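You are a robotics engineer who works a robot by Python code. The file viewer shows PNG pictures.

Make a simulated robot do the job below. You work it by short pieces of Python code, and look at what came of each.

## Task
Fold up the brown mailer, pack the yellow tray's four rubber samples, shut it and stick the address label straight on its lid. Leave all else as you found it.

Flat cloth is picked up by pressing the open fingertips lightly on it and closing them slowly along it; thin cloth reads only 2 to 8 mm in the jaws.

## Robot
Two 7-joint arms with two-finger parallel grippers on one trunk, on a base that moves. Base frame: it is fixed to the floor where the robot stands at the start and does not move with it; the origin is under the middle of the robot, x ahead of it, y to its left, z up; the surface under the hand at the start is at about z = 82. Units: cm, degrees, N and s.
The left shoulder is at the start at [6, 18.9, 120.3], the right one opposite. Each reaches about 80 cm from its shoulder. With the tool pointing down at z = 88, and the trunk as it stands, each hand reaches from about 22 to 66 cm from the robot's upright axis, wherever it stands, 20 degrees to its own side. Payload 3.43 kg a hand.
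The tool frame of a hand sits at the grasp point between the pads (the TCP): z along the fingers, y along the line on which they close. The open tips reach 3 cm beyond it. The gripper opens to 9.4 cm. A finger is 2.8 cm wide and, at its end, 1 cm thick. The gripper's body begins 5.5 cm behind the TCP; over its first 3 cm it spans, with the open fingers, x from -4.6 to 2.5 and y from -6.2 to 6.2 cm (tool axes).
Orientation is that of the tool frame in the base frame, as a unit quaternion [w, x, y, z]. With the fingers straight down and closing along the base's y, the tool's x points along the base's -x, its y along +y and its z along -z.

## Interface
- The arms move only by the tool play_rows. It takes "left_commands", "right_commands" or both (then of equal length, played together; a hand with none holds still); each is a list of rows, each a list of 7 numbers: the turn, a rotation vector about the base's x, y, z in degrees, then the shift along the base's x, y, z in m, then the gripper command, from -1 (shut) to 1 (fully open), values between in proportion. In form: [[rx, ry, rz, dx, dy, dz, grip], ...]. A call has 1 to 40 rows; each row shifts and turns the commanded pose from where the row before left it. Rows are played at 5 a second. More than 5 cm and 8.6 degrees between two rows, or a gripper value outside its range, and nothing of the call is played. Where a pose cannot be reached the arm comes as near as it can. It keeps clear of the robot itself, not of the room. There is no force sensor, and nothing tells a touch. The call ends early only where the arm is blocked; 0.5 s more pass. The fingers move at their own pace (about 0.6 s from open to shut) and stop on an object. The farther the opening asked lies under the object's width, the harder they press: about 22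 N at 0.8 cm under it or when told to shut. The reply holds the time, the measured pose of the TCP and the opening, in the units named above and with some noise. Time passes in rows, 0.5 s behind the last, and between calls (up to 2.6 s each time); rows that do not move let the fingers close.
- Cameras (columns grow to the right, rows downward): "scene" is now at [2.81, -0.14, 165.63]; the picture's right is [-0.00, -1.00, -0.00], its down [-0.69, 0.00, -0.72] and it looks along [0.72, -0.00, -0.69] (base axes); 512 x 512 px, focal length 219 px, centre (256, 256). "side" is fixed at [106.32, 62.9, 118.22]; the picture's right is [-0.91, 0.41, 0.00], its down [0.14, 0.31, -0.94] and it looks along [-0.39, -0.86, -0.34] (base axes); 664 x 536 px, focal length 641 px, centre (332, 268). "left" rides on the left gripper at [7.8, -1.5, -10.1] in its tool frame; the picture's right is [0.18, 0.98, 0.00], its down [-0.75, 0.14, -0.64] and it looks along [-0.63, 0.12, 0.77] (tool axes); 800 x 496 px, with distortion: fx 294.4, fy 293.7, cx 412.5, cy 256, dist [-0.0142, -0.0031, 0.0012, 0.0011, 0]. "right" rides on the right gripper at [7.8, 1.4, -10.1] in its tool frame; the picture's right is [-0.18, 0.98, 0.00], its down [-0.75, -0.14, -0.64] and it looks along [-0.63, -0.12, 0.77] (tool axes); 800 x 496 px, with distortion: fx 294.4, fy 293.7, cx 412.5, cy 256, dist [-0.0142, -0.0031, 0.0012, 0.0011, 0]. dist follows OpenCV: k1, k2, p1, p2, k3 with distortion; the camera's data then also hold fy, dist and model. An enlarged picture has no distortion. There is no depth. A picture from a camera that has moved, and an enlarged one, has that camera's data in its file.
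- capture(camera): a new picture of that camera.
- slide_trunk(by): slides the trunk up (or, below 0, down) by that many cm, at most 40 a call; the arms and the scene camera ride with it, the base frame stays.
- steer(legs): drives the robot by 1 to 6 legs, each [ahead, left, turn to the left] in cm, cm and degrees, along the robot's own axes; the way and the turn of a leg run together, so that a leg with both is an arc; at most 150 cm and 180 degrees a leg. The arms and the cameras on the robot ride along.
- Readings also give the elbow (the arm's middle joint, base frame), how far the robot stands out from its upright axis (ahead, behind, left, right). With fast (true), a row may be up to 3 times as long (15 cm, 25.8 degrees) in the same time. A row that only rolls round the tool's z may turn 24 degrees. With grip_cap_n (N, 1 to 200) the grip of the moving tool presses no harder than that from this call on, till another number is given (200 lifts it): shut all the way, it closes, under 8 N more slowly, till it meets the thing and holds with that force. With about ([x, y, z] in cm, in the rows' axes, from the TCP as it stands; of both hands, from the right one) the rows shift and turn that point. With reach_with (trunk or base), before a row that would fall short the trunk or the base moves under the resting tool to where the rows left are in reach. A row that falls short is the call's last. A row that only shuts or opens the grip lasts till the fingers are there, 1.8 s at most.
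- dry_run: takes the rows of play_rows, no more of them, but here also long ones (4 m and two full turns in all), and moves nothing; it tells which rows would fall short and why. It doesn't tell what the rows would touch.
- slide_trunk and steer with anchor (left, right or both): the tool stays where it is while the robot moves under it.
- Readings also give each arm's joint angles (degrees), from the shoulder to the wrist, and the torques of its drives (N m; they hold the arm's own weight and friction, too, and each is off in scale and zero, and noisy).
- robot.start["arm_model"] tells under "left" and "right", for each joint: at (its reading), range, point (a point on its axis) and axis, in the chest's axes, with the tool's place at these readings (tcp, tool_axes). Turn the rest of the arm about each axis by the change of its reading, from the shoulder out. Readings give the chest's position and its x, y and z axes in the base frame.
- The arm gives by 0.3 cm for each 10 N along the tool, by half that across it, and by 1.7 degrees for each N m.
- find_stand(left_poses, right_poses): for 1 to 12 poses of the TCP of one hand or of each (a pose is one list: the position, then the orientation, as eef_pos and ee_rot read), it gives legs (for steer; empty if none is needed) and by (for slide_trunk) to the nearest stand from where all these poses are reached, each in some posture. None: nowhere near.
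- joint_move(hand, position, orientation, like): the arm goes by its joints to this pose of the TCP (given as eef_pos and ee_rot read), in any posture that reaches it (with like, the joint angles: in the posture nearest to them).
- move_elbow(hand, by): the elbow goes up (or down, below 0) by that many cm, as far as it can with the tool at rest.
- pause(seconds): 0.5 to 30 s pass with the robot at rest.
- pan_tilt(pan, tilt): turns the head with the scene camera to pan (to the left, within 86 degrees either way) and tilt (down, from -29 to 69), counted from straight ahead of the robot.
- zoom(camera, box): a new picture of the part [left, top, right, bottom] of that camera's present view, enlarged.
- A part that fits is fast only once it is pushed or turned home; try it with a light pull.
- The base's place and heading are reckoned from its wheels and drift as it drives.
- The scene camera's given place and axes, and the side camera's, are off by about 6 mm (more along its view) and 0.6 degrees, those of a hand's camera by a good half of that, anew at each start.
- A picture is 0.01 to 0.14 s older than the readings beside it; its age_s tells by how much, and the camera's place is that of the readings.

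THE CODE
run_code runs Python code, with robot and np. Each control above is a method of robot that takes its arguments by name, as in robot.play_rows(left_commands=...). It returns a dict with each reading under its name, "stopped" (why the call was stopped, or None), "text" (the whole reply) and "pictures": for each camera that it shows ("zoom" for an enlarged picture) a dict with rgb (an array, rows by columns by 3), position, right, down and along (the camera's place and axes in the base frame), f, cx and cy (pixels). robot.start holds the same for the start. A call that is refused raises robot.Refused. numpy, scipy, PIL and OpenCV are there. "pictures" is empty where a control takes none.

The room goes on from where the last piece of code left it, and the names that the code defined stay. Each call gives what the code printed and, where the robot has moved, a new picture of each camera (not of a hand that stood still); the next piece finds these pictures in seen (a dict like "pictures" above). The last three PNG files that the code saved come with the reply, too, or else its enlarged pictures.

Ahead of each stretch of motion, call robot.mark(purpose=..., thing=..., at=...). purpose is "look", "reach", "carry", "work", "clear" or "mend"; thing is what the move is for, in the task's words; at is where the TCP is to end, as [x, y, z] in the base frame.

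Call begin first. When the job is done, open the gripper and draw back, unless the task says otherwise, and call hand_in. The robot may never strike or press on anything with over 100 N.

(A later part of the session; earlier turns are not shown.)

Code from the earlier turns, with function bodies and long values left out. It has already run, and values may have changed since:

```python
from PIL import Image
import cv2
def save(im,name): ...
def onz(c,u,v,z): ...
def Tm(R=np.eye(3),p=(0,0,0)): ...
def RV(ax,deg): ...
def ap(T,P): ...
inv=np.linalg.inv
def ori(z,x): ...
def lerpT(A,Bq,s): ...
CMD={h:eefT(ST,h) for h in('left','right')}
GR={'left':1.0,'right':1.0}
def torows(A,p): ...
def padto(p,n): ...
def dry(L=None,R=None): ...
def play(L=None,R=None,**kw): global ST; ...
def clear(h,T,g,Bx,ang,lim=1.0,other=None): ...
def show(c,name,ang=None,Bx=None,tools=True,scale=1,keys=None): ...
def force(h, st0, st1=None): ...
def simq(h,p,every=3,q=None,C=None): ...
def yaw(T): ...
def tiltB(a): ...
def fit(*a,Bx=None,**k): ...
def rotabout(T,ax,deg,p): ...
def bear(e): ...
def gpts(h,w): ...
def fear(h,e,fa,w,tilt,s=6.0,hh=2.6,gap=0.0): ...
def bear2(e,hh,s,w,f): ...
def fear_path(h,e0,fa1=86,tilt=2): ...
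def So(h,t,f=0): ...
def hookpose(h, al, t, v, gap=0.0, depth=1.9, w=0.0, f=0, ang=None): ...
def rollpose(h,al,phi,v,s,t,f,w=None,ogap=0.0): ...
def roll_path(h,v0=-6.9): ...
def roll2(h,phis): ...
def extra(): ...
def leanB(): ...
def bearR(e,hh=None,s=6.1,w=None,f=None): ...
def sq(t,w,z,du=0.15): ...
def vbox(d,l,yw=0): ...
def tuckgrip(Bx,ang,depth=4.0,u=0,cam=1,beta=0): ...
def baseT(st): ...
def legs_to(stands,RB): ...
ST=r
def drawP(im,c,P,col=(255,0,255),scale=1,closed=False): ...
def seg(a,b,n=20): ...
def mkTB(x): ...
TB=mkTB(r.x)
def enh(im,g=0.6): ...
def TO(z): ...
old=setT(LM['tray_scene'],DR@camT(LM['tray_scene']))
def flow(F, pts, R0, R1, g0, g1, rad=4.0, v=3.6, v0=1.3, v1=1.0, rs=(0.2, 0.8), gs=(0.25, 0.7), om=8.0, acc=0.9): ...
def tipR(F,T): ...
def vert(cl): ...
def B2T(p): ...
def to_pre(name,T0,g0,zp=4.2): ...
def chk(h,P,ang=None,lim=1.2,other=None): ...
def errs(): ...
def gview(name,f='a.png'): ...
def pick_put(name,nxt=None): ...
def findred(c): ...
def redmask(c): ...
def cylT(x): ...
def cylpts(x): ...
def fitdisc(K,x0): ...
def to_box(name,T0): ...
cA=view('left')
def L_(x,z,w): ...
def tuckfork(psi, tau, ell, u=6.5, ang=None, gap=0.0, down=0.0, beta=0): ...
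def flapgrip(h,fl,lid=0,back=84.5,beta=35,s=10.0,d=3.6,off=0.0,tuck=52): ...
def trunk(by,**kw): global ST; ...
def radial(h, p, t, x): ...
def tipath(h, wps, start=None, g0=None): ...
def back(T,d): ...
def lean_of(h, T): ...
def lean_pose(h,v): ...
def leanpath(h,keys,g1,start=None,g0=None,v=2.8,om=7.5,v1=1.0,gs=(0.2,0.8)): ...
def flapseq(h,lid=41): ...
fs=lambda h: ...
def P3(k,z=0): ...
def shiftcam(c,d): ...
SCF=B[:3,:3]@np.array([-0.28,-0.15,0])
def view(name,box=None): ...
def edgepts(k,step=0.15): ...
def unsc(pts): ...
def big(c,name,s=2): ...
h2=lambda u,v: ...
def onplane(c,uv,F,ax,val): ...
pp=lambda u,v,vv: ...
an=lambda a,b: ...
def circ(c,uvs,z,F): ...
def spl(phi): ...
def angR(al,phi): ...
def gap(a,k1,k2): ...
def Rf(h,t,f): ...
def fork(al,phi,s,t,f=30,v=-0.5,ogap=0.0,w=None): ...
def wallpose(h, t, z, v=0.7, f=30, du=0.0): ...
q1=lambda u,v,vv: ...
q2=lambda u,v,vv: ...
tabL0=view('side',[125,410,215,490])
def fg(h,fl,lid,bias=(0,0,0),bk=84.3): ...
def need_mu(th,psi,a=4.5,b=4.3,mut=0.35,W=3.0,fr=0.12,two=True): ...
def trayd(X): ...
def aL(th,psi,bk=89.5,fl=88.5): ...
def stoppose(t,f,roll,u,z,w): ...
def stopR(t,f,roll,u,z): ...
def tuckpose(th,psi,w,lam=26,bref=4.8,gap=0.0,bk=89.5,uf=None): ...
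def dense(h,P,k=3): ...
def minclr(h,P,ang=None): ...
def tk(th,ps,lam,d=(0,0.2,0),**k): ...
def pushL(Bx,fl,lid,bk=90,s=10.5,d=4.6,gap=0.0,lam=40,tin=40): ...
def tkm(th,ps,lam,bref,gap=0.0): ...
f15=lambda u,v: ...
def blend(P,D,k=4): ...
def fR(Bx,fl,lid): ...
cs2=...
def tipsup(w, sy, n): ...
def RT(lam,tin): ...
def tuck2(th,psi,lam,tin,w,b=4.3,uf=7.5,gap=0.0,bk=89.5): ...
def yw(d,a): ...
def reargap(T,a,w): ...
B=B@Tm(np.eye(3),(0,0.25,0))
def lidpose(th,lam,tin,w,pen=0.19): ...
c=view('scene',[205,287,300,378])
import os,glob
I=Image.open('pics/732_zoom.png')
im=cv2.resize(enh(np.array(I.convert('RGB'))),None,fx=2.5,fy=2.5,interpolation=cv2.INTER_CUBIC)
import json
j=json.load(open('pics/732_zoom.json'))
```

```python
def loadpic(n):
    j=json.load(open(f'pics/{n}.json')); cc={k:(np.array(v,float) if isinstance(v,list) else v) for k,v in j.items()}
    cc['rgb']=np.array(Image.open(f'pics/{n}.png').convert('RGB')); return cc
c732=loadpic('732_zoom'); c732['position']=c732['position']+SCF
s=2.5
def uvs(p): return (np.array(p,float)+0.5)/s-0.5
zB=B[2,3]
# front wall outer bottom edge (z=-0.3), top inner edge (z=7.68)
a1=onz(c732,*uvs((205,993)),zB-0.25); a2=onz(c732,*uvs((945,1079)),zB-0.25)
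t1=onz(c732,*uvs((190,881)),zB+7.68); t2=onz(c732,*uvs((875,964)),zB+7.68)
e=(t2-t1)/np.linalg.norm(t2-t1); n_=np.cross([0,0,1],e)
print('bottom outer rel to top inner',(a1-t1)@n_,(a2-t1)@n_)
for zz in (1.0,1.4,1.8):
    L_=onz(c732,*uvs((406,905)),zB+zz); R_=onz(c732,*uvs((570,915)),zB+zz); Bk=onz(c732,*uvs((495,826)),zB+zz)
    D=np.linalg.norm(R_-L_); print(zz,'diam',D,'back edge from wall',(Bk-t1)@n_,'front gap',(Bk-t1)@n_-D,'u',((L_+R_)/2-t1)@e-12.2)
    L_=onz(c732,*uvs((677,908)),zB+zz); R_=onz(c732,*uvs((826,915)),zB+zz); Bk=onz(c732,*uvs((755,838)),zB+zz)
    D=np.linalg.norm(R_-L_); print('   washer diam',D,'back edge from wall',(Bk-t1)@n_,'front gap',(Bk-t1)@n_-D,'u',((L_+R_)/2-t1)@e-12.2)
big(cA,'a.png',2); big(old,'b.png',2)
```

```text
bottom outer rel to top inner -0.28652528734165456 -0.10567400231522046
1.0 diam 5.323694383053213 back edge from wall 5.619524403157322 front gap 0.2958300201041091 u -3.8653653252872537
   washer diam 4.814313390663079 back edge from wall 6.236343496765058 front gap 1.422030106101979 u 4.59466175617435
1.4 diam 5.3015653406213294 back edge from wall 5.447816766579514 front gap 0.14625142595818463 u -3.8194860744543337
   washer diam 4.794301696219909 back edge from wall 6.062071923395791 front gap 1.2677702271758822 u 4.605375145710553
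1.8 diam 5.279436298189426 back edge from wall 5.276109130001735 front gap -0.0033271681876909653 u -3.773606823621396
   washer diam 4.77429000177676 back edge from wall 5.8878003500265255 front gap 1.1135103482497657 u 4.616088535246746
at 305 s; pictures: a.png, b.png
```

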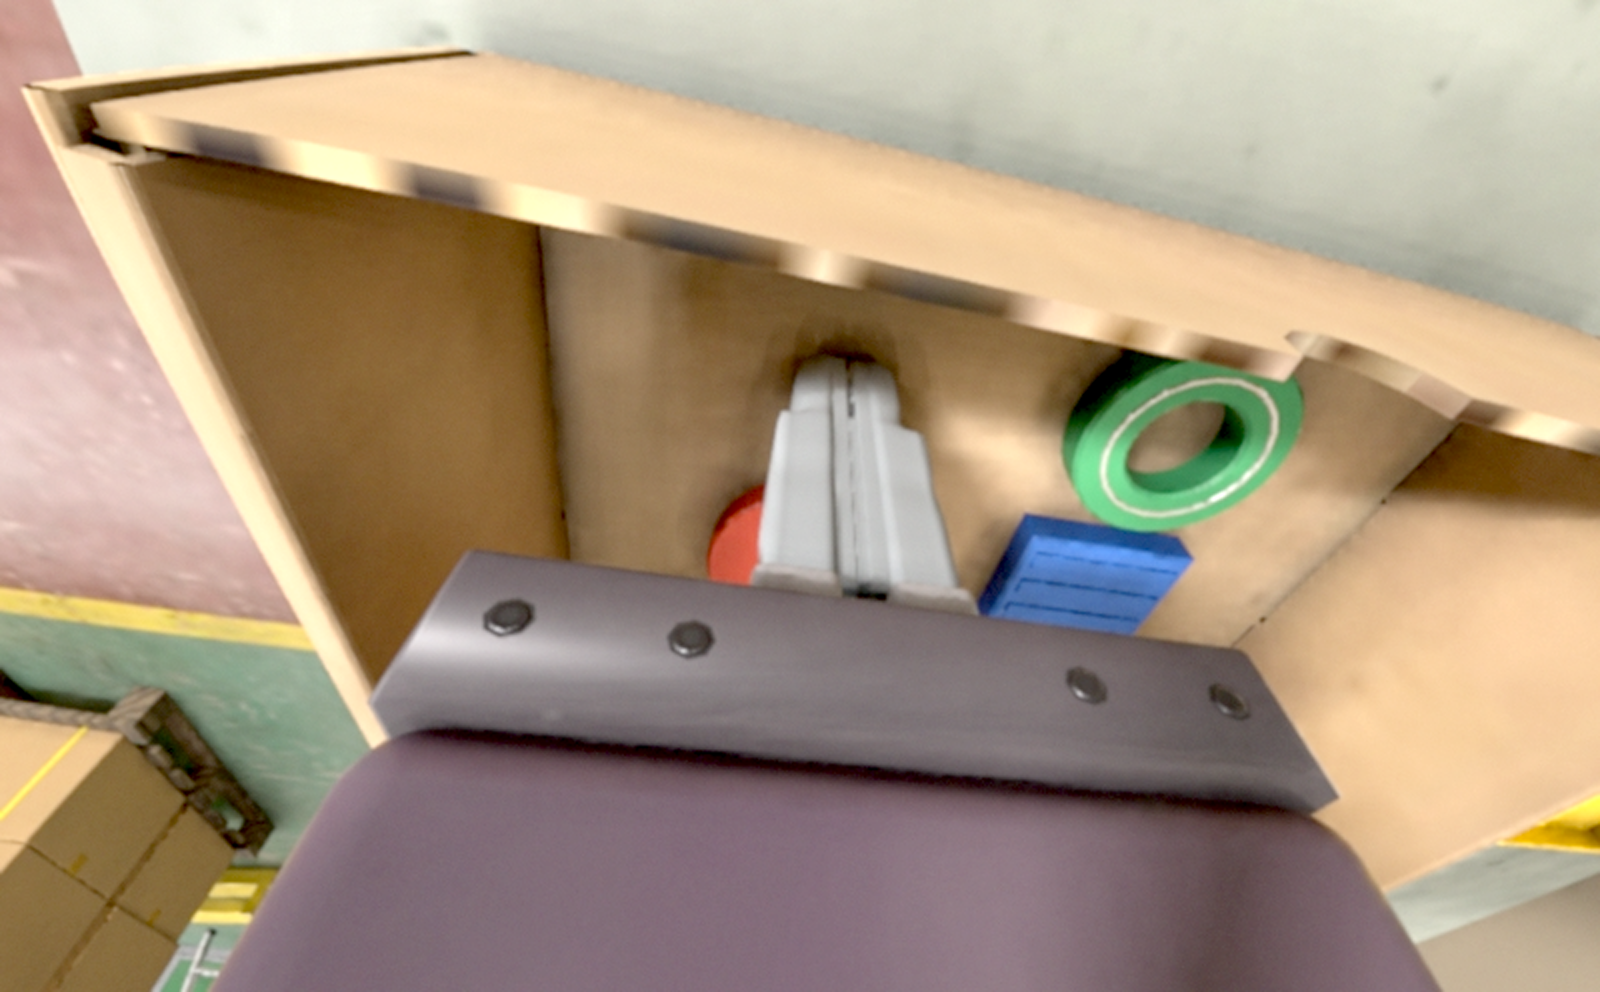

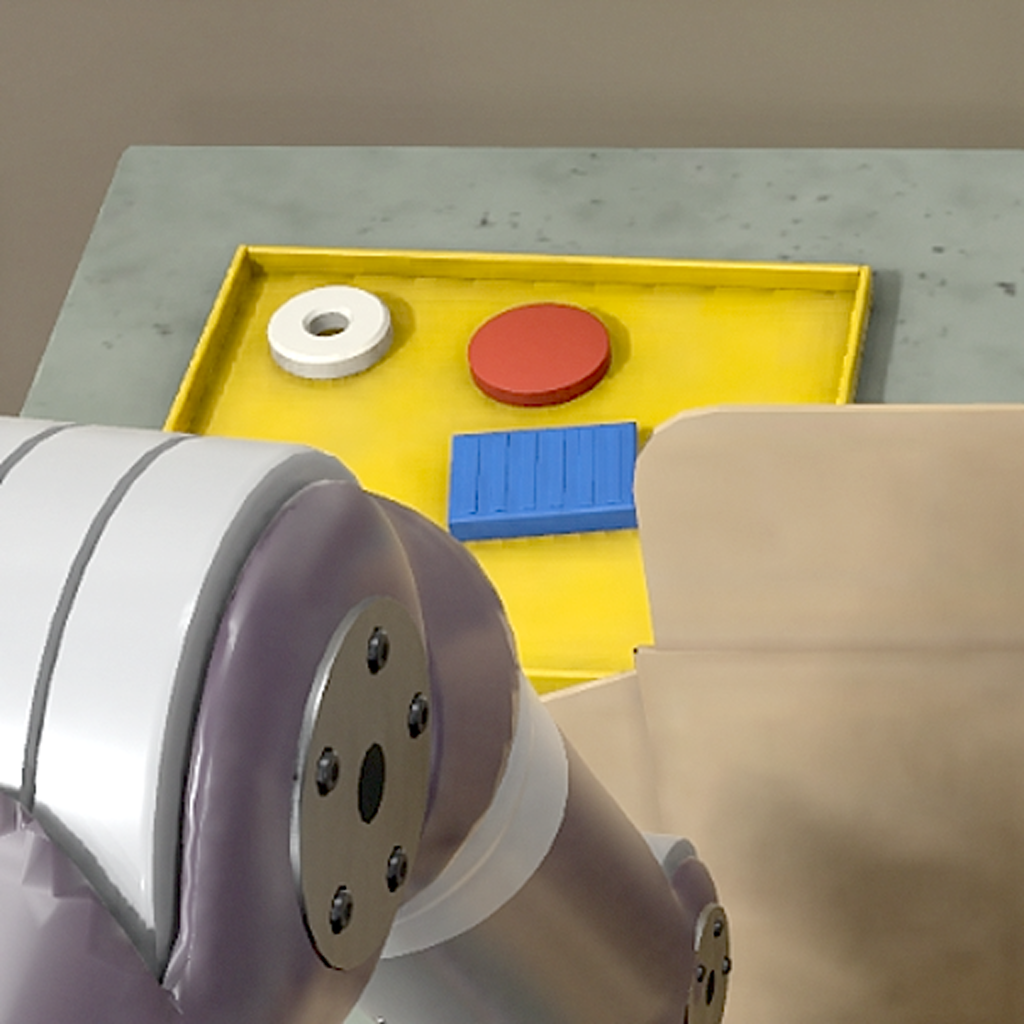

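```python
st_a=ST
zb=view('side',[200,370,430,536])
T0=CMD['left']; dn=B[:3,:3]@np.array([0,0,-1.0])
PL=[(Tm(np.eye(3),dn*d)@T0,GR['left']) for d in (0.25,0.5,0.75,0.95,1.0,1.0)]
dry(L=PL)
robot.mark(purpose='work',thing='mailer lid',at=[float(x) for x in PL[-1][0][:3,3]])
play(L=PL); extra(); errs(); print('dF',force('left',st_a))
za=view('side',[200,370,430,536]); save(np.hstack([enh(zb['rgb']),enh(za['rgb'])]),'a.png')
```

```text
left 6 rows: every row is in reach
left tip(box) [ 6.98 -7.19  6.87] err [-0.23 -0.25  1.51] 4.6 deg w 9.36 q [-38.7, 55.1, 45.6, 76.8, 15.2, -23.1, -67.9] tau [1.36, 4.56, 4.01, 4.94, 0.63, 5.17, 0.45]
right tip(box) [ 7.82 10.37  5.37] err [0.29 0.05 0.28] 0.4 deg w 0.28 q [3.8, 94.1, 10.6, 41.2, -117.1, -45.5, 110.6] tau [-0.01, -17.15, -8.57, -4.02, 0.29, -0.56, 0.09]
t 306.2 chest [128.74, 49.7, 134.12]
left err(box) [-0.06  0.33  1.51] rot(box) [ 4.57 -0.01 -0.17]
right err(box) [-0.14 -0.25  0.28] rot(box) [ 0.18 -0.35  0.22]
dF [ -3.43  -5.34 -11.96]
at 306 s; pictures: scene, side, a.png
```

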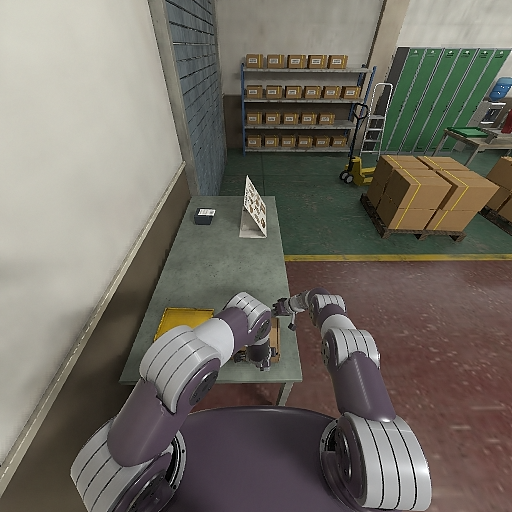

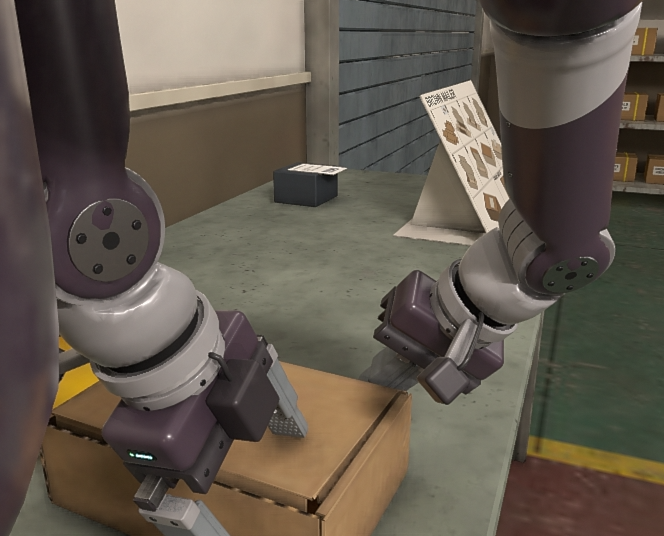

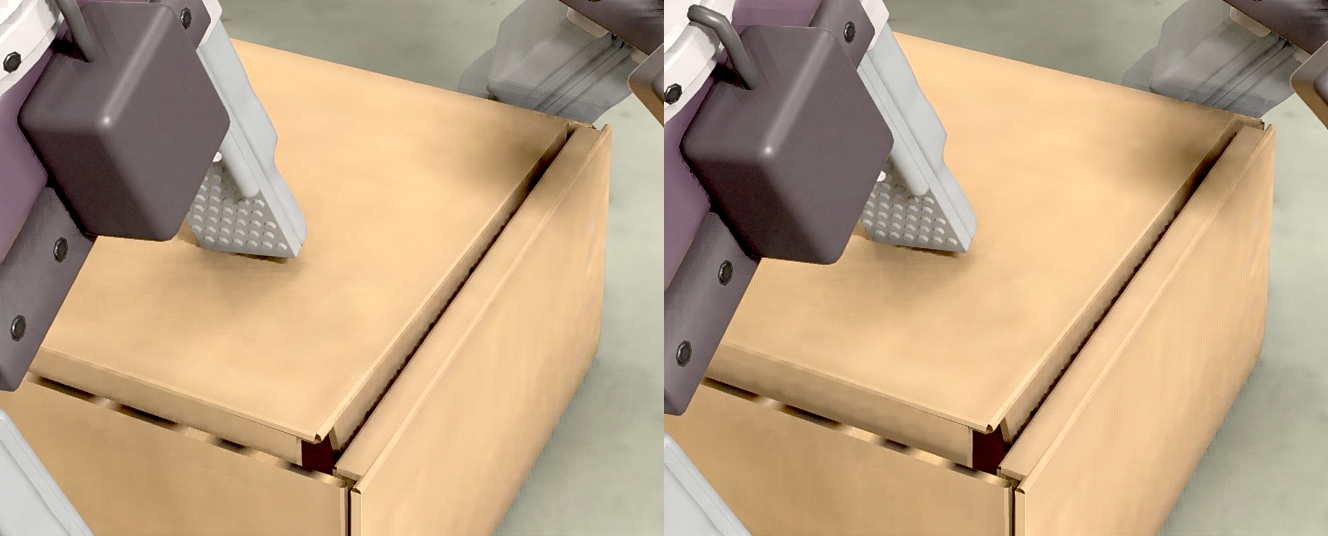

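```python
T0=CMD['left']; up=B[:3,:3]@np.array([0,0,1.0])
PL=[(Tm(np.eye(3),up*d)@T0,GR['left']) for d in (0.6,1.2,1.8,2.3,2.8,3.2,3.4)]
dry(L=PL)
robot.mark(purpose='clear',thing='mailer lid',at=[float(x) for x in PL[-1][0][:3,3]])
play(L=PL); extra(); errs(); print('dF',force('left',st_a))
za2=view('side',[200,370,430,536]); save(np.hstack([enh(zb['rgb']),enh(za2['rgb'])]),'a.png')
cl=view('left'); big(cl,'l.png')
```

```text
left 7 rows: every row is in reach
left tip(box) [ 7.05 -7.82  8.65] err [ 0.04  0.05 -0.03] 0.4 deg w 9.05 q [-37.8, 50.2, 45.4, 80.1, 9.6, -17.3, -62.8] tau [1.01, -12.18, -7.67, -1.58, 0.29, -0.38, -0.06]
right tip(box) [ 7.83 10.59  5.09] err [ 0.11 -0.08  0.  ] 0.4 deg w 0.28 q [3.8, 93.5, 11.1, 41.8, -116.7, -45.4, 110.1] tau [-0.03, -16.54, -8.94, -4.62, 0.37, -0.57, 0.11]
t 307.9 chest [128.26, 49.44, 134.19]
left err(box) [ 0.01 -0.06 -0.03] rot(box) [-0.11 -0.39  0.02]
right err(box) [-0.13 -0.03  0.  ] rot(box) [ 0.08 -0.33  0.26]
dF [-0.04  1.8  19.69]
at 308 s; pictures: scene, left, side, a.png, l.png
```

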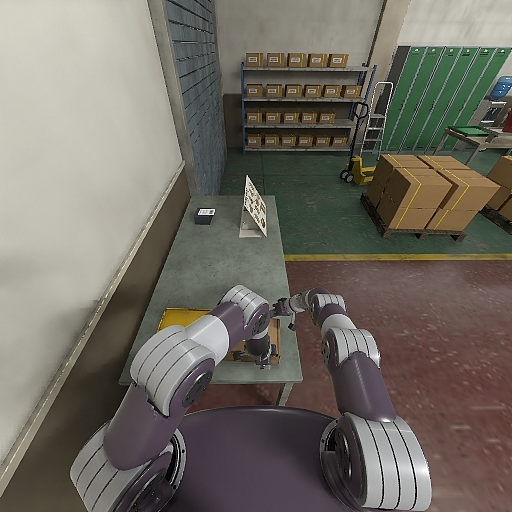

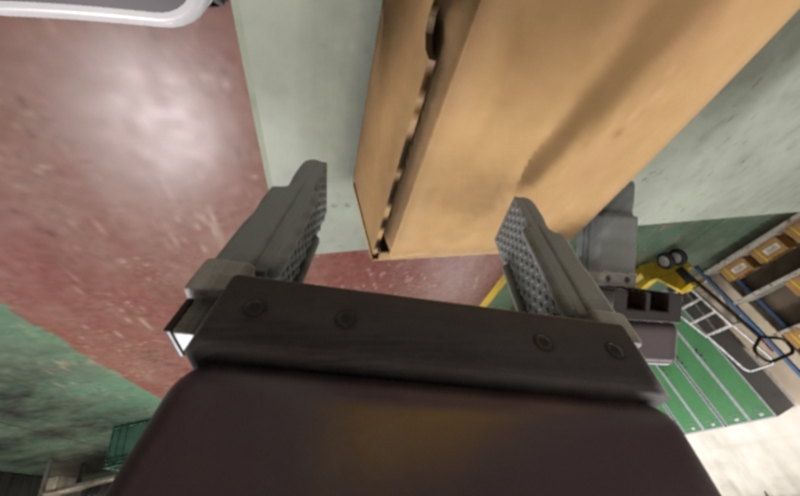

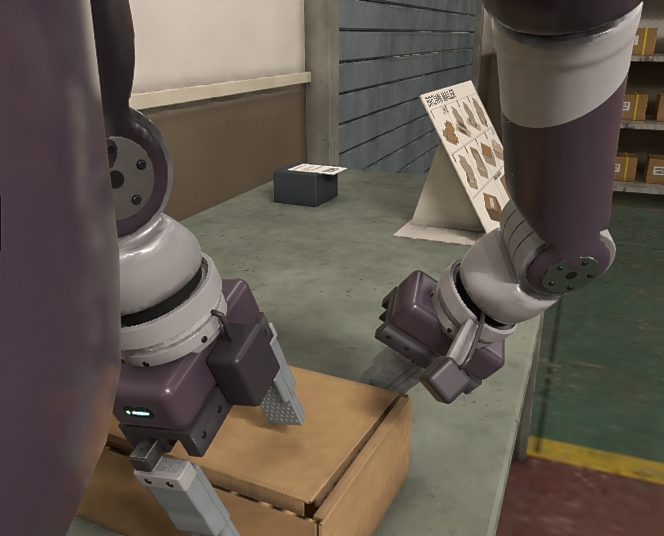

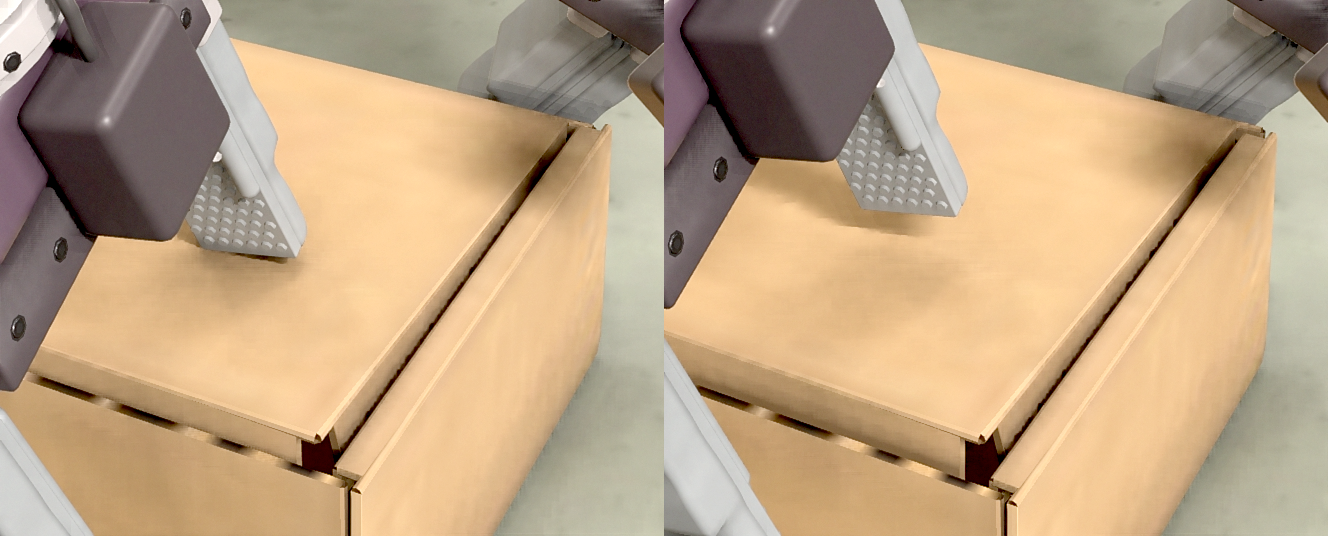

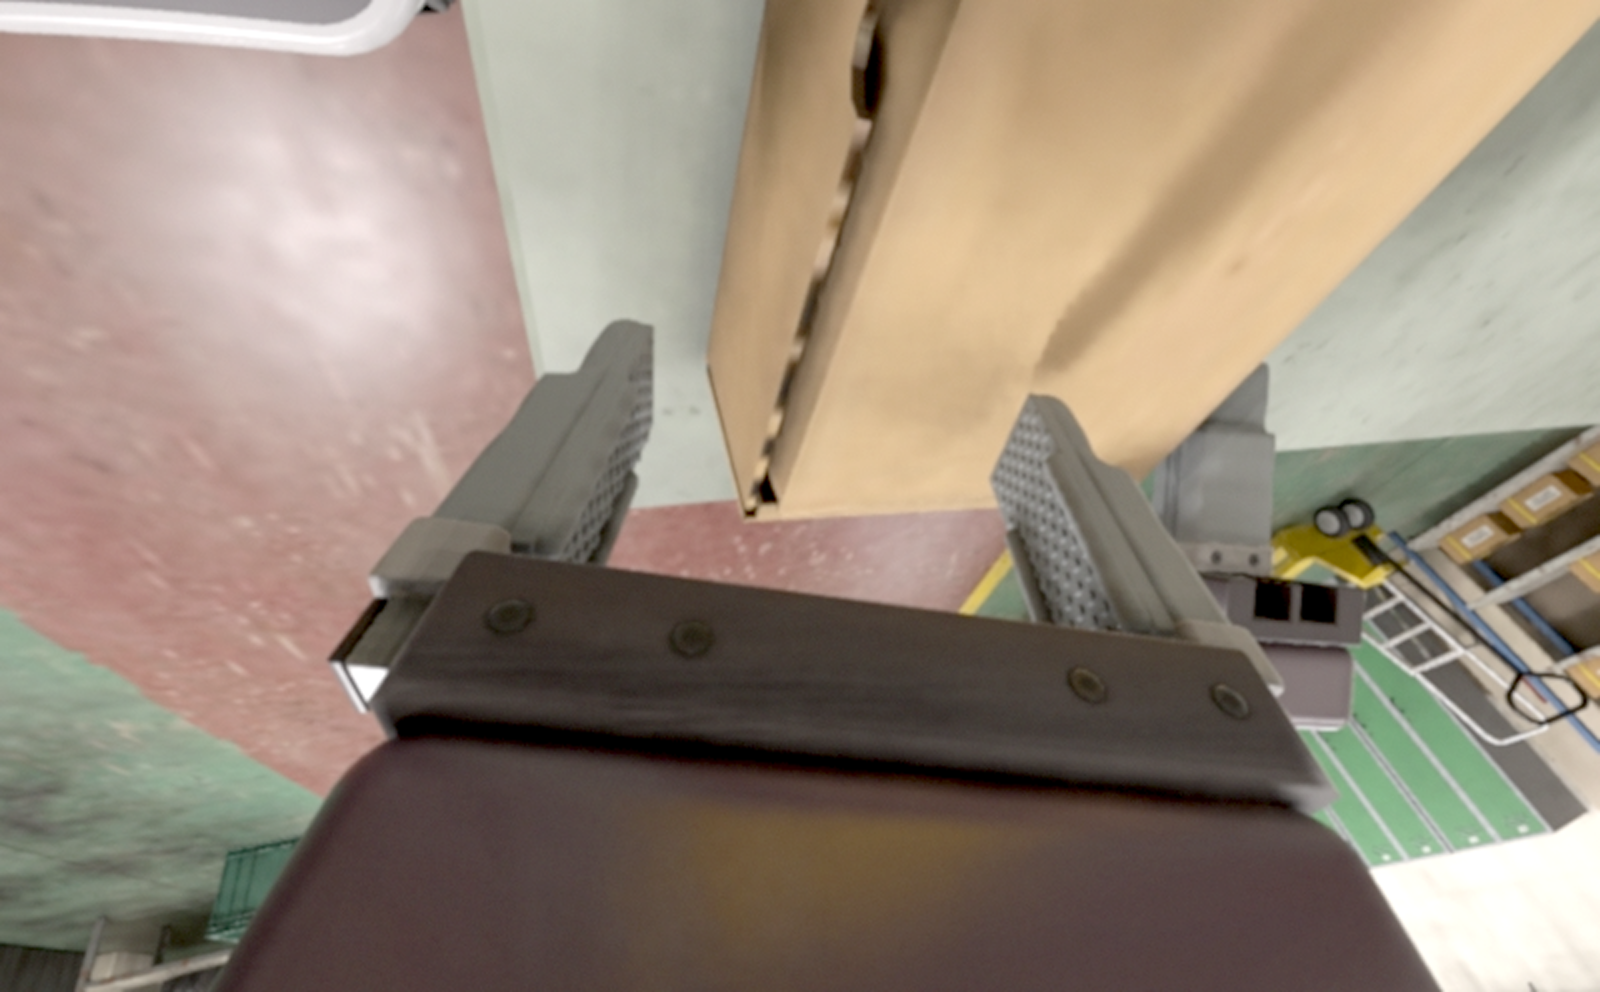

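```python
cl=view('left'); cr=view('right'); cz=view('scene',[205,287,300,378])
A_=aL(3.3,93)
show(cl,'l.png',A_,scale=2,keys=['front','sideR','lid','sideL']); show(cr,'r.png',A_,scale=2,keys=['front','sideR','lid','back']); show(cz,'a.png',A_,scale=2,keys=['front','sideR','lid','sideL'])
```

```text
at 308 s; pictures: l.png, r.png, a.png
```

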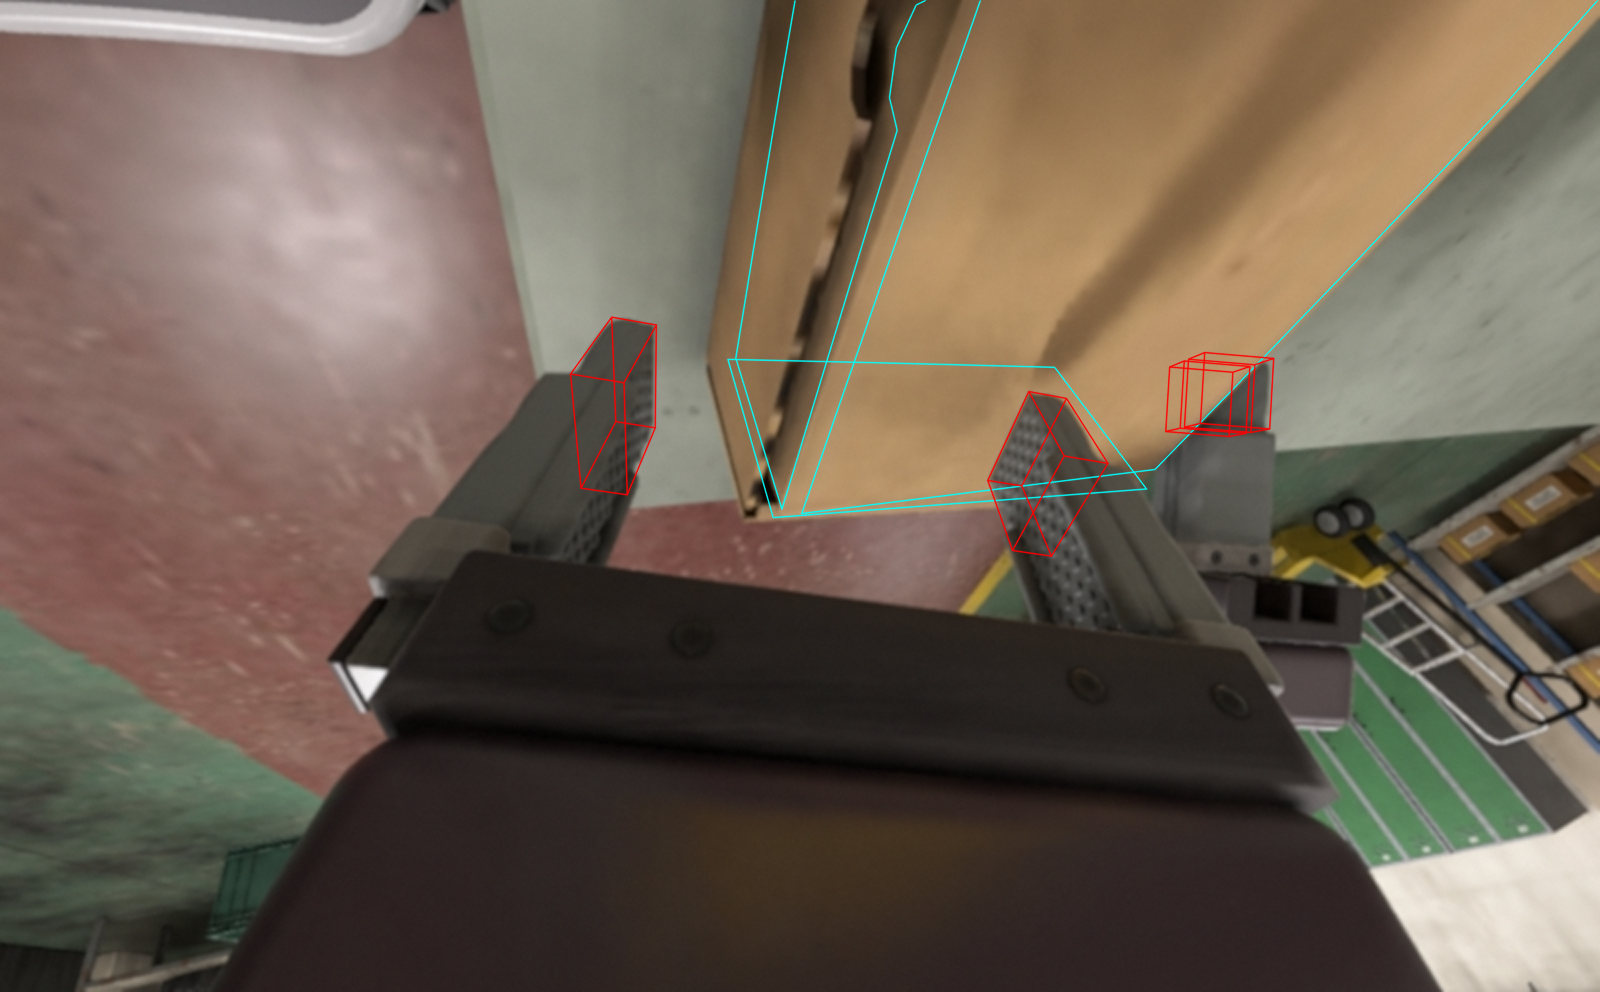

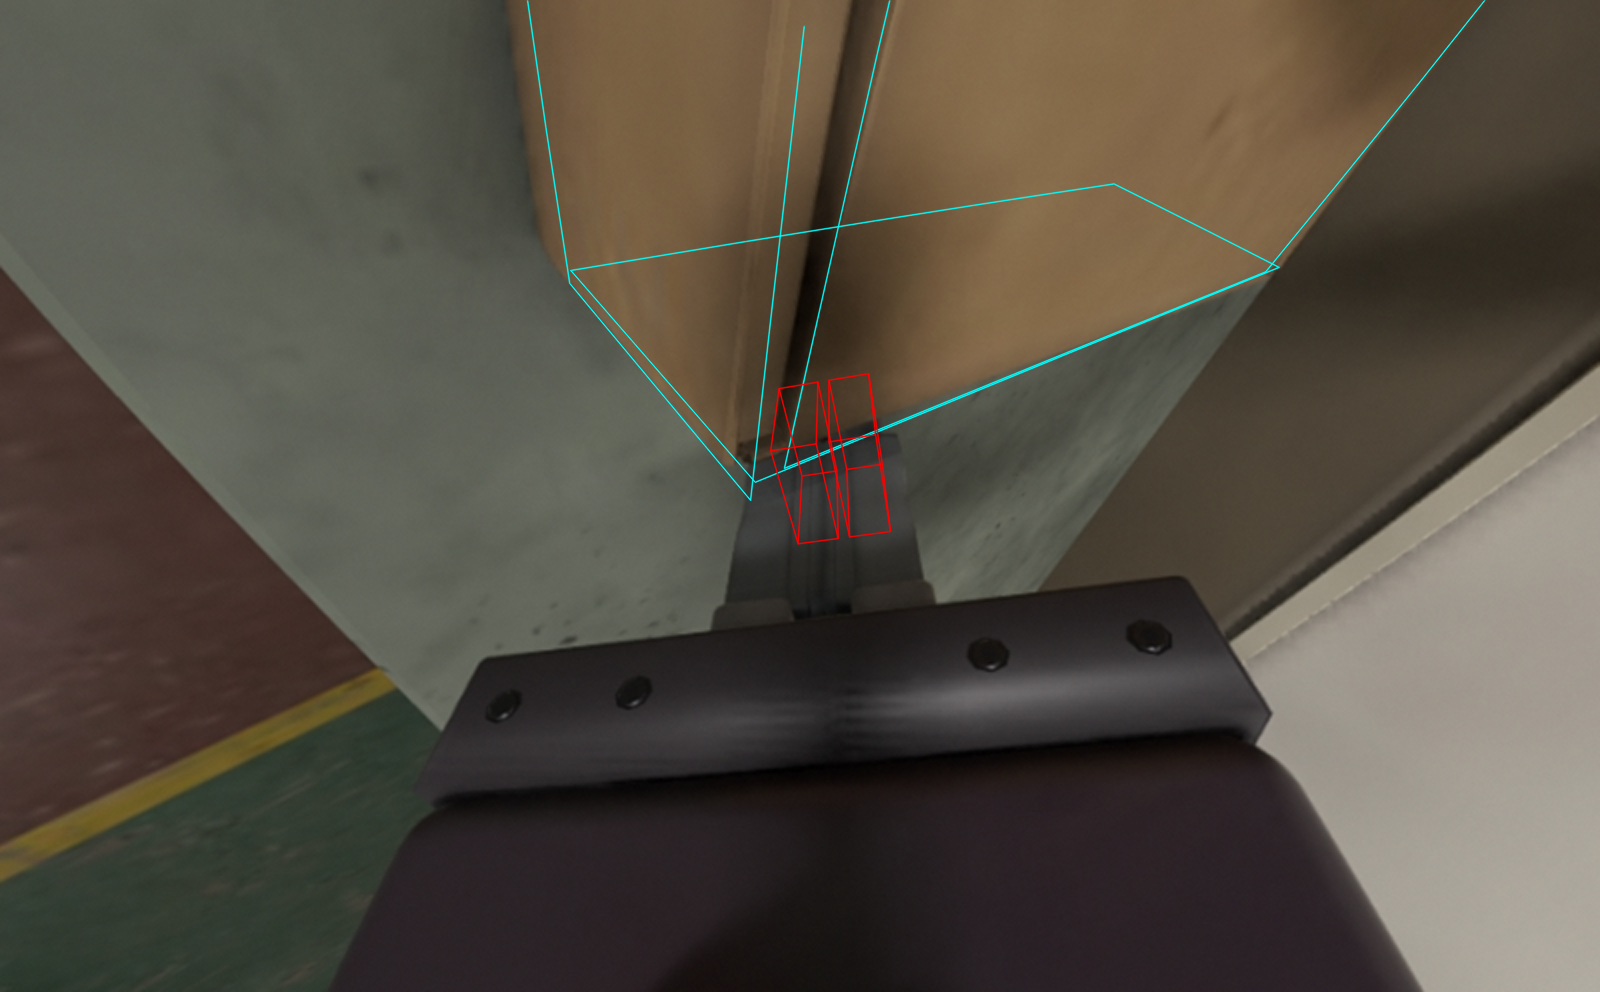

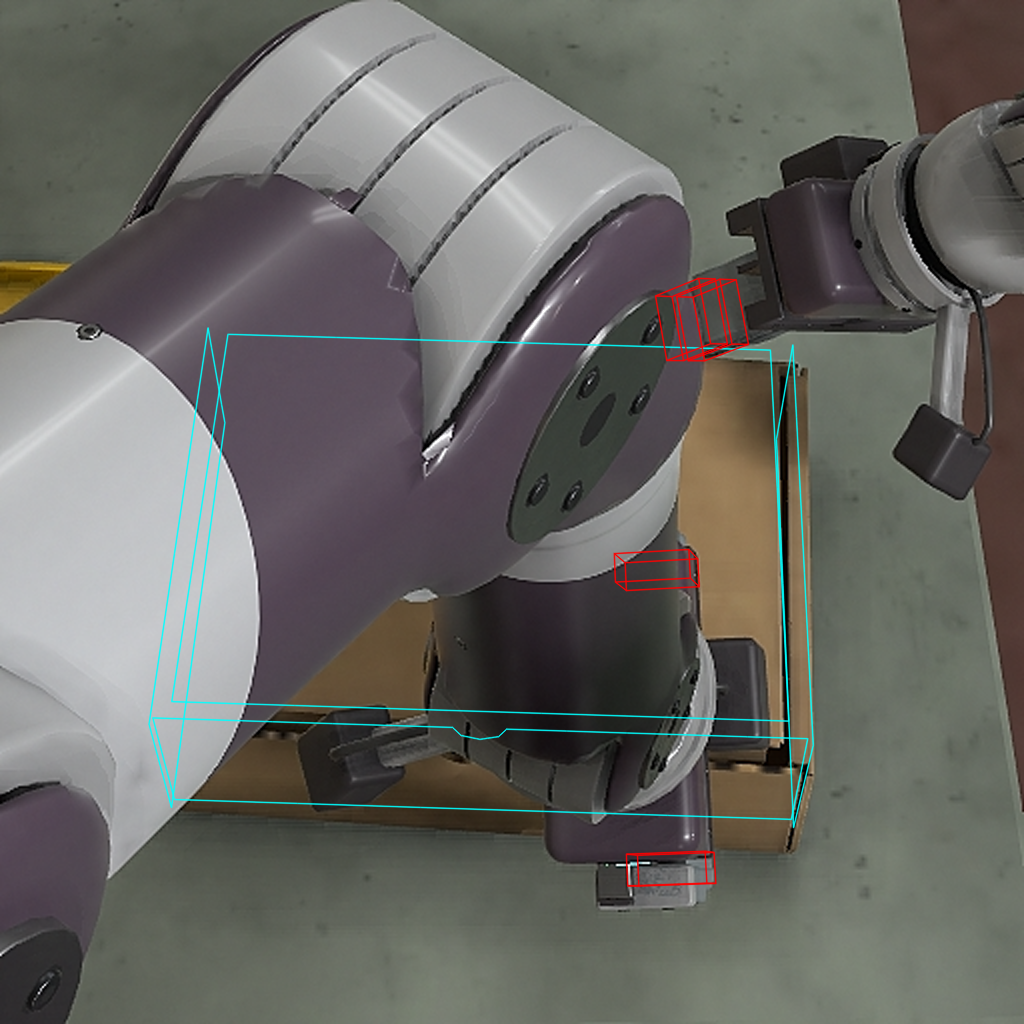

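```python
def h2_(p): return ((np.array(p,float)+0.5)/2-0.5)
pts=[(cz,'sideR',(20.52,8.32,-0.3),h2_((807,364))),(cz,'sideR',(20.52,-8.32,-0.3),h2_((813,770))),(cz,'sideR',(12.5,-8.32,-0.3),h2_((797,852))),
     (cl,'sideR',(20.52,-8.32,-0.3),h2_((745,518))),(cl,'sideR',(12.5,-8.32,-0.3),h2_((708,367))),
     (cr,'sideR',(20.52,8.32,-0.3),h2_((730,470))),(cr,'sideL',(-20.52,8.32,0),h2_((1277,273)))]
Bn,_=fit([],[],pts=unsc(pts),dof='xyr',ang=A_)
Bold=B; B=Bn; print(ap(inv(TB),B[:3,3]), yaw(inv(TB)@B))
for h in('left','right'): print(h,(inv(B)@CMD[h]).round(2))
print(ap(inv(B),ST['chest position']))
```

```text
fit xyr [-0.04 -0.53 -1.75] {} [] pts [-0.3  0.7  1.   0.5 -0.9  0.1  0.6  1.  -1.1 -3.8 -0.7  1.8  1.5 -0.3]
[-31.42  21.56   0.05] -94.21315510322103
left [[-0.98 -0.09  0.15  6.82]
 [-0.03  0.94  0.33 -7.99]
 [-0.17  0.32 -0.93 11.47]
 [ 0.    0.    0.    1.  ]]
right [[ 0.21 -0.74 -0.64  9.57]
 [-0.92 -0.36  0.12 11.03]
 [-0.32  0.57 -0.76  7.38]
 [ 0.    0.    0.    1.  ]]
[  4.58 -46.88  52.16]
at 308 s; pictures: none, as the robot has not moved
```

```python
PIV=(0,8.25,-0.25)
def sidepose(h,t,f,xdir,v,z,gap,w=0.0):
    s=1 if h=='right' else -1
    R=RV((1,0,0),f)@RV((0,1,0),s*t)@ori((0,0,-1),xdir)
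    n=np.array([-s,0,0.]); sp=max([tipsup(w,sy,R.T@n) for sy in(1,-1)],key=lambda p:(R@p)@n)
    cen=np.array([0,0,2.75]); p=np.array([s*(12.65+gap),v,z])-n*((R@(sp-cen))@n)
    return B@Tm(R,p-R@cen)
def tip_of(T): return ap(inv(B)@T,[0,0,3])
def Rof(T): return B[:3,:3].T@T[:3,:3]
def tiltplan(t,f,xr,v=-5.0,z=4.0,TH_=58,show_=True):
    out={}
    for h,xd in(('left',(-1,0,0)),('right',xr)):
        s=1 if h=='right' else -1
        T1=sidepose(h,t,f,xd,v,z,0.8); p0=tip_of(CMD[h]); p1=tip_of(T1)
        if h=='left': P=flow(B,[p0,p0+[0,0,5.0],(-16.5,-5.5,13.0),(-16,v,z+0.5),p1],Rof(CMD[h]),Rof(T1),GR[h],-1,rs=(0.2,0.9),gs=(0.1,0.5))
        else: P=flow(B,[p0,p0+[3,2.5,1],(17.5,12,6),(17,v,z+0.5),p1],Rof(CMD[h]),Rof(T1),GR[h],-1,rs=(0.2,0.9))
        arc=[(rotabout(T1,(1,0,0),-a,PIV),-1) for a in np.linspace(0,TH_,13)[1:]]
        out[h]=(P,arc)
        if show_:
            print(h,len(P),'clr',np.round(minclr(h,dense(h,P,1),A_),1)); simq(h,P+arc,3)
    return out
pl=tiltplan(30,40,(0,-1,0))
```

```text
left 13 clr [3.  3.5 3.5 3.5 3.4 3.5 3.5 3.5 3.5 2.4 2.1 1.5 0.7]
0 [-38.  47.  45.  83.  11. -16. -64.] 
3 [-24.  37.  52.  92.  -9. -26. -60.] 
6 [  5.  40.  56.  92. -39. -42. -66.] 
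9 [ 24.  59.  51.  77. -63. -50. -68.] 
12 [ 21.  70.  50.  67. -62. -52. -68.] 
15 [ 17.  63.  40.  77. -74. -39. -43.] 
18 [  13.   67.   19.   83. -105.  -33.   -2.] 
21 [  10.   78.    2.   75. -138.  -45.   42.] 
24 [   8.   98.  -11.   43. -153.  -76.   70.] 
right 11 clr [1.7 2.6 3.  3.5 3.5 3.5 3.5 3.5 2.9 1.7 0.6]
0 [   5.   97.    8.   39. -120.  -48.  113.] 
3 [  15.   85.   20.   48. -110.  -44.   92.] 
6 [ 18.  62.  61.  55. -66. -44.  41.] 
9 [ 15.  58.  75.  54. -48. -54.  23.] 
12 [ 11.  51.  71.  62. -52. -44.  36.] 
15 [ 10.  51.  53.  73. -76. -32.  67.] 
18 [   9.   63.   22.   81. -113.  -33.  112.] 
21 [   8.   77.    5.   69. -142.  -52.  150.] 
22 [   8.   84.    0.   60. -146.  -61.  158.]
at 308 s; pictures: none, as the robot has not moved
```

```python
pl=tiltplan(30,52,(0,-1,0),v=-5.3,z=4.2)
def dry2(L,R):
    n=max(len(L),len(R)); L=padto(L,n); R=padto(R,n); k=int(np.ceil(n/40))
    print(robot.dry_run(left_commands=torows(CMD['left'],L[::-1][::k][::-1]),right_commands=torows(CMD['right'],R[::-1][::k][::-1]))['text'])
n=max(len(pl[h][0]) for h in pl)
dry2(padto(pl['left'][0],n)+pl['left'][1],padto(pl['right'][0],n)+pl['right'][1])
for h in pl:
    T=pl[h][0][-1][0]
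    print(h,clear(h,T,-1,B,A_,4.0),{k:round(float(trayd(ap(T,X)).min()),1) for k,X in gpts(h,0).items()}, {k:round(float(ap(inv(B)@T,X)[:,2].min()),1) for k,X in gpts(h,0).items()})
```

```text
left 13 clr [3.  3.5 3.5 3.5 3.3 3.5 3.4 3.5 3.5 2.4 2.1 1.5 0.7]
0 [-38.  47.  45.  83.  11. -16. -64.] 
3 [-25.  37.  53.  92.  -6. -29. -63.] 
6 [  5.  41.  60.  90. -34. -51. -74.] 
9 [ 27.  62.  57.  72. -61. -60. -79.] 
12 [ 24.  74.  54.  61. -60. -63. -79.] 
15 [ 19.  61.  50.  73. -63. -48. -62.] 
18 [ 15.  59.  36.  80. -82. -36. -32.] 
21 [  12.   69.   12.   81. -118.  -36.   15.] 
24 [   9.   83.   -2.   64. -145.  -55.   53.] 
right 11 clr [1.7 2.6 3.  3.5 3.5 3.5 3.5 3.5 2.6 1.7 0.6]
0 [   5.   97.    8.   39. -120.  -48.  113.] 
3 [  15.   83.   23.   49. -104.  -43.   85.] 
6 [ 19.  63.  66.  51. -59. -52.  29.] 
9 [ 17.  65.  78.  49. -44. -66.  12.] 
12 [ 12.  54.  77.  58. -44. -56.  21.] 
15 [ 10.  45.  66.  68. -57. -40.  43.] 
18 [  9.  52.  42.  78. -87. -31.  81.] 
21 [   8.   68.   13.   79. -126.  -38.  128.] 
22 [   8.   73.    7.   73. -135.  -44.  140.] 
every row is in reach
left ['f+/table 3.69', 'f+/front 2.22', 'f+/lid 3.36', 'f+/tuck 2.94', 'f+/efL 0.90', 'f+/sideL 0.67', 'f+/spL 2.21', 'f+/inL 1.22', 'f+/dustL 1.55', 'f-/table 2.90', 'f-/base 3.77', 'f-/front 1.85', 'f-/lid 3.92', 'f-/tuck 2.60', 'f-/efL 0.90', 'f-/sideL 0.67', 'f-/spL 2.71', 'f-/inL 1.22', 'f-/dustL 1.54', 'body/table 3.78'] {'f+': 2.3, 'f-': 1.5, 'body': 2.7, 'wrist': 6.9, 'cam': 1.9} {'f+': 3.6, 'f-': 2.8, 'body': 3.7, 'wrist': 7.9, 'cam': 4.4}
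right ['f+/table 3.01', 'f+/base 3.36', 'f+/front 1.80', 'f+/lid 3.04', 'f+/tuck 2.58', 'f+/efR 0.90', 'f+/sideR 0.60', 'f+/spR 1.79', 'f+/inR 1.15', 'f+/dustR 1.54', 'f-/table 2.71', 'f-/base 3.41', 'f-/front 2.74', 'f-/tuck 3.57', 'f-/efR 1.76', 'f-/sideR 1.47', 'f-/spR 2.86', 'f-/inR 2.02', 'f-/dustR 2.39', 'cam/table 1.97'] {'f+': 31.1, 'f-': 32.0, 'body': 32.3, 'wrist': 36.8, 'cam': 36.0} {'f+': 3.0, 'f-': 2.7, 'body': 5.0, 'wrist': 7.9, 'cam': 1.9}
at 308 s; pictures: scene, side
```

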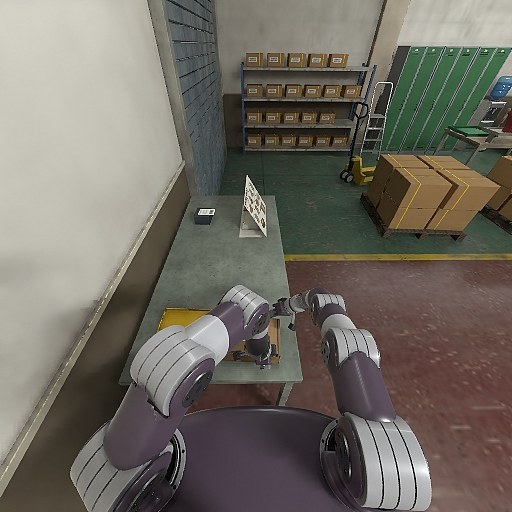

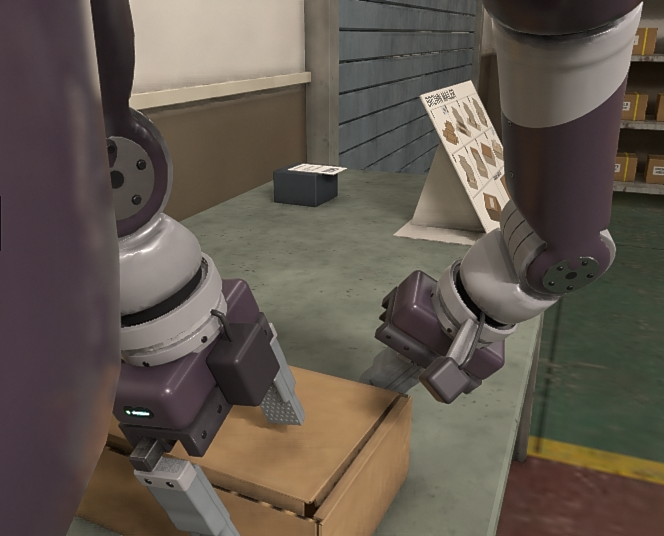

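```python
def allp(h,T,g): return ap(T,np.vstack(list(gpts(h,(g+1)*4.7).values())))
v_,z_=-5.3,5.0
SQ={}; AP={}
for h,xd in(('left',(-1,0,0)),('right',(0,-1,0))):
    T1=sidepose(h,30,48,xd,v_,z_,0.5); SQ[h]=sidepose(h,30,48,xd,v_,z_,-0.4); p0=tip_of(CMD[h]); p1=tip_of(T1)
    if h=='left': P=flow(B,[p0,p0+[0,0,5.0],(-15.8,-5.5,13.0),(-15.3,v_,z_+0.6),p1],Rof(CMD[h]),Rof(T1),GR[h],-1,rad=(3,4.5,1.2),rs=(0.2,0.9),gs=(0.1,0.5),v1=0.7)
    else: P=flow(B,[p0,p0+[3,2.5,1],(17.5,12,6.5),(16.5,v_,z_+0.8),p1],Rof(CMD[h]),Rof(T1),GR[h],-1,rad=(2,4,2),rs=(0.2,0.9),v=3.0,v1=0.7)
    AP[h]=P
n=max(len(p) for p in AP.values())
for h in AP:
    AP[h]=padto(AP[h],n); T1=AP[h][-1][0]; AP[h]+=[(lerpT(T1,SQ[h],s),-1) for s in(0.45,0.8,1.0)]
    D=dense(h,AP[h],2); print(h,len(AP[h]),'clr',np.round(minclr(h,D,A_),1),'\n tray',[round(float(trayd(allp(h,T,g)).min()),1) for T,g in D])
ARC={h:[(rotabout(SQ[h],(1,0,0),-a,PIV),-1) for a in (2,6,12,18,24,30,36,41,45,49,52,55,57,58)] for h in SQ}
dry2(AP['left']+ARC['left'],AP['right']+ARC['right'])
```

```text
left 16 clr [ 2.2  3.   3.5  3.5  3.5  3.5  3.5  3.5  3.3  3.4  3.4  3.5  3.5  3.4  3.5  3.5  3.3  3.1  2.2  1.7  1.6  1.5  1.3  1.   0.7  0.4  0.2 -0.  -0.1 -0.1 -0.1
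 -0.1] 
 tray [20.3, 20.9, 21.6, 22.4, 21.9, 21.4, 20.1, 19.0, 17.7, 16.3, 15.1, 13.9, 12.7, 11.6, 10.6, 9.7, 8.5, 7.3, 6.1, 5.0, 4.1, 3.2, 2.8, 2.5, 2.5, 2.5, 2.5, 2.6, 2.7, 2.8, 2.9, 2.9]
right 16 clr [ 1.3  1.8  2.4  3.   2.8  3.   2.9  3.5  3.5  3.5  3.5  3.4  3.4  3.3  3.2  3.2  3.1  3.   2.7  2.4  1.8  1.2  0.7  0.3  0.3  0.3  0.1 -0.1 -0.2 -0.1 -0.2
 -0.2] 
 tray [26.7, 27.4, 28.6, 29.8, 31.3, 32.7, 33.9, 35.0, 35.3, 35.6, 35.3, 35.1, 34.9, 34.7, 34.4, 34.2, 34.0, 33.8, 33.5, 33.1, 32.4, 31.7, 31.3, 30.8, 30.8, 30.8, 30.6, 30.4, 30.3, 30.1, 30.0, 30.0]
every row is in reach
at 308 s; pictures: scene, side
```

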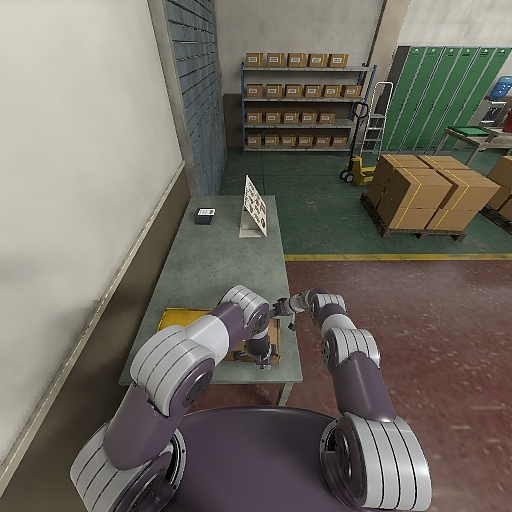

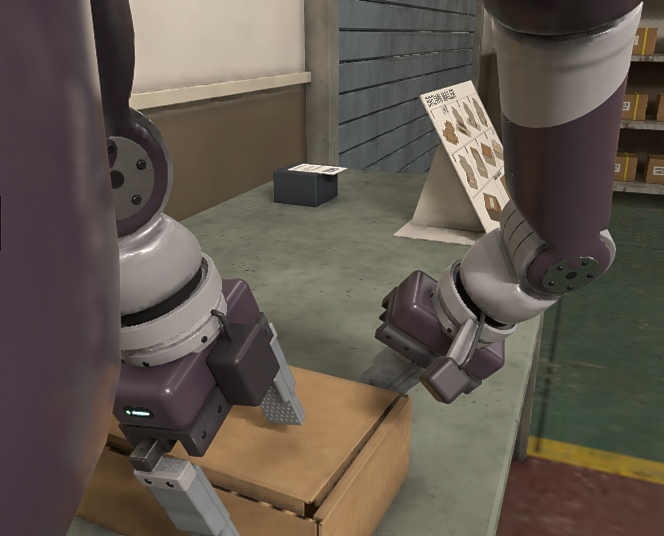

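```python
robot.mark(purpose='mend',thing='brown mailer (hold it by its sides to settle the samples)',at=[float(x) for x in SQ['left'][:3,3]])
ok=play(L=AP['left'][:-3],R=AP['right'][:-3]); st_b=ST; errs()
if ok:
    play(L=AP['left'][-3:],R=AP['right'][-3:]); extra(); errs()
    for h in('left','right'): print(h,'F',force(h,st_b))
cz=view('scene',[205,287,300,378]); show(cz,'a.png',A_,scale=2,keys=['front','sideR','lid','sideL'])
```

```text
left tip(box) [-14.41  -5.14   4.92] err [ 0.11 -0.16  0.08] 0.4 deg w 0.03 q [22.7, 69.8, 53.9, 66.1, -59.4, -59.0, -75.6] tau [1.0, -11.41, -5.66, -0.01, 0.21, -0.96, 0.02]
right tip(box) [13.84 -5.3   4.99] err [0.15 0.06 0.14] 0.5 deg w 0.04 q [12.3, 60.8, 76.3, 55.6, -40.5, -63.9, 13.5] tau [0.12, -9.9, -3.39, -0.86, -0.19, -1.09, 0.1]
t 311.5 chest [128.53, 49.37, 134.05]
left err(box) [-0.19  0.01  0.08] rot(box) [-0.36 -0.16 -0.14]
right err(box) [-0.05 -0.16  0.14] rot(box) [ 0.2  -0.28  0.29]
left tip(box) [-13.94  -5.01   4.82] err [ 0.25 -0.54 -0.02] 0.5 deg w 0.03 q [21.1, 69.2, 54.6, 66.4, -57.0, -59.5, -76.3] tau [-4.93, -8.72, -2.4, 2.45, -2.0, -1.65, -0.06]
right tip(box) [13.23 -5.18  5.09] err [-0.08  0.21  0.25] 0.9 deg w 0.04 q [10.3, 60.5, 76.7, 55.8, -38.0, -64.3, 13.6] tau [-5.44, -9.23, -2.04, 0.25, -2.46, -1.6, -0.01]
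t 312.4 chest [128.57, 49.36, 134.06]
left err(box) [-0.59  0.13 -0.02] rot(box) [-0.2   0.17  0.4 ]
right err(box) [ 0.21 -0.06  0.25] rot(box) [ 0.37 -0.79 -0.31]
left F [15.16  1.26 -1.12]
right F [-14.25  -0.27  -0.75]
at 312 s; pictures: scene, right, left, side, a.png
```

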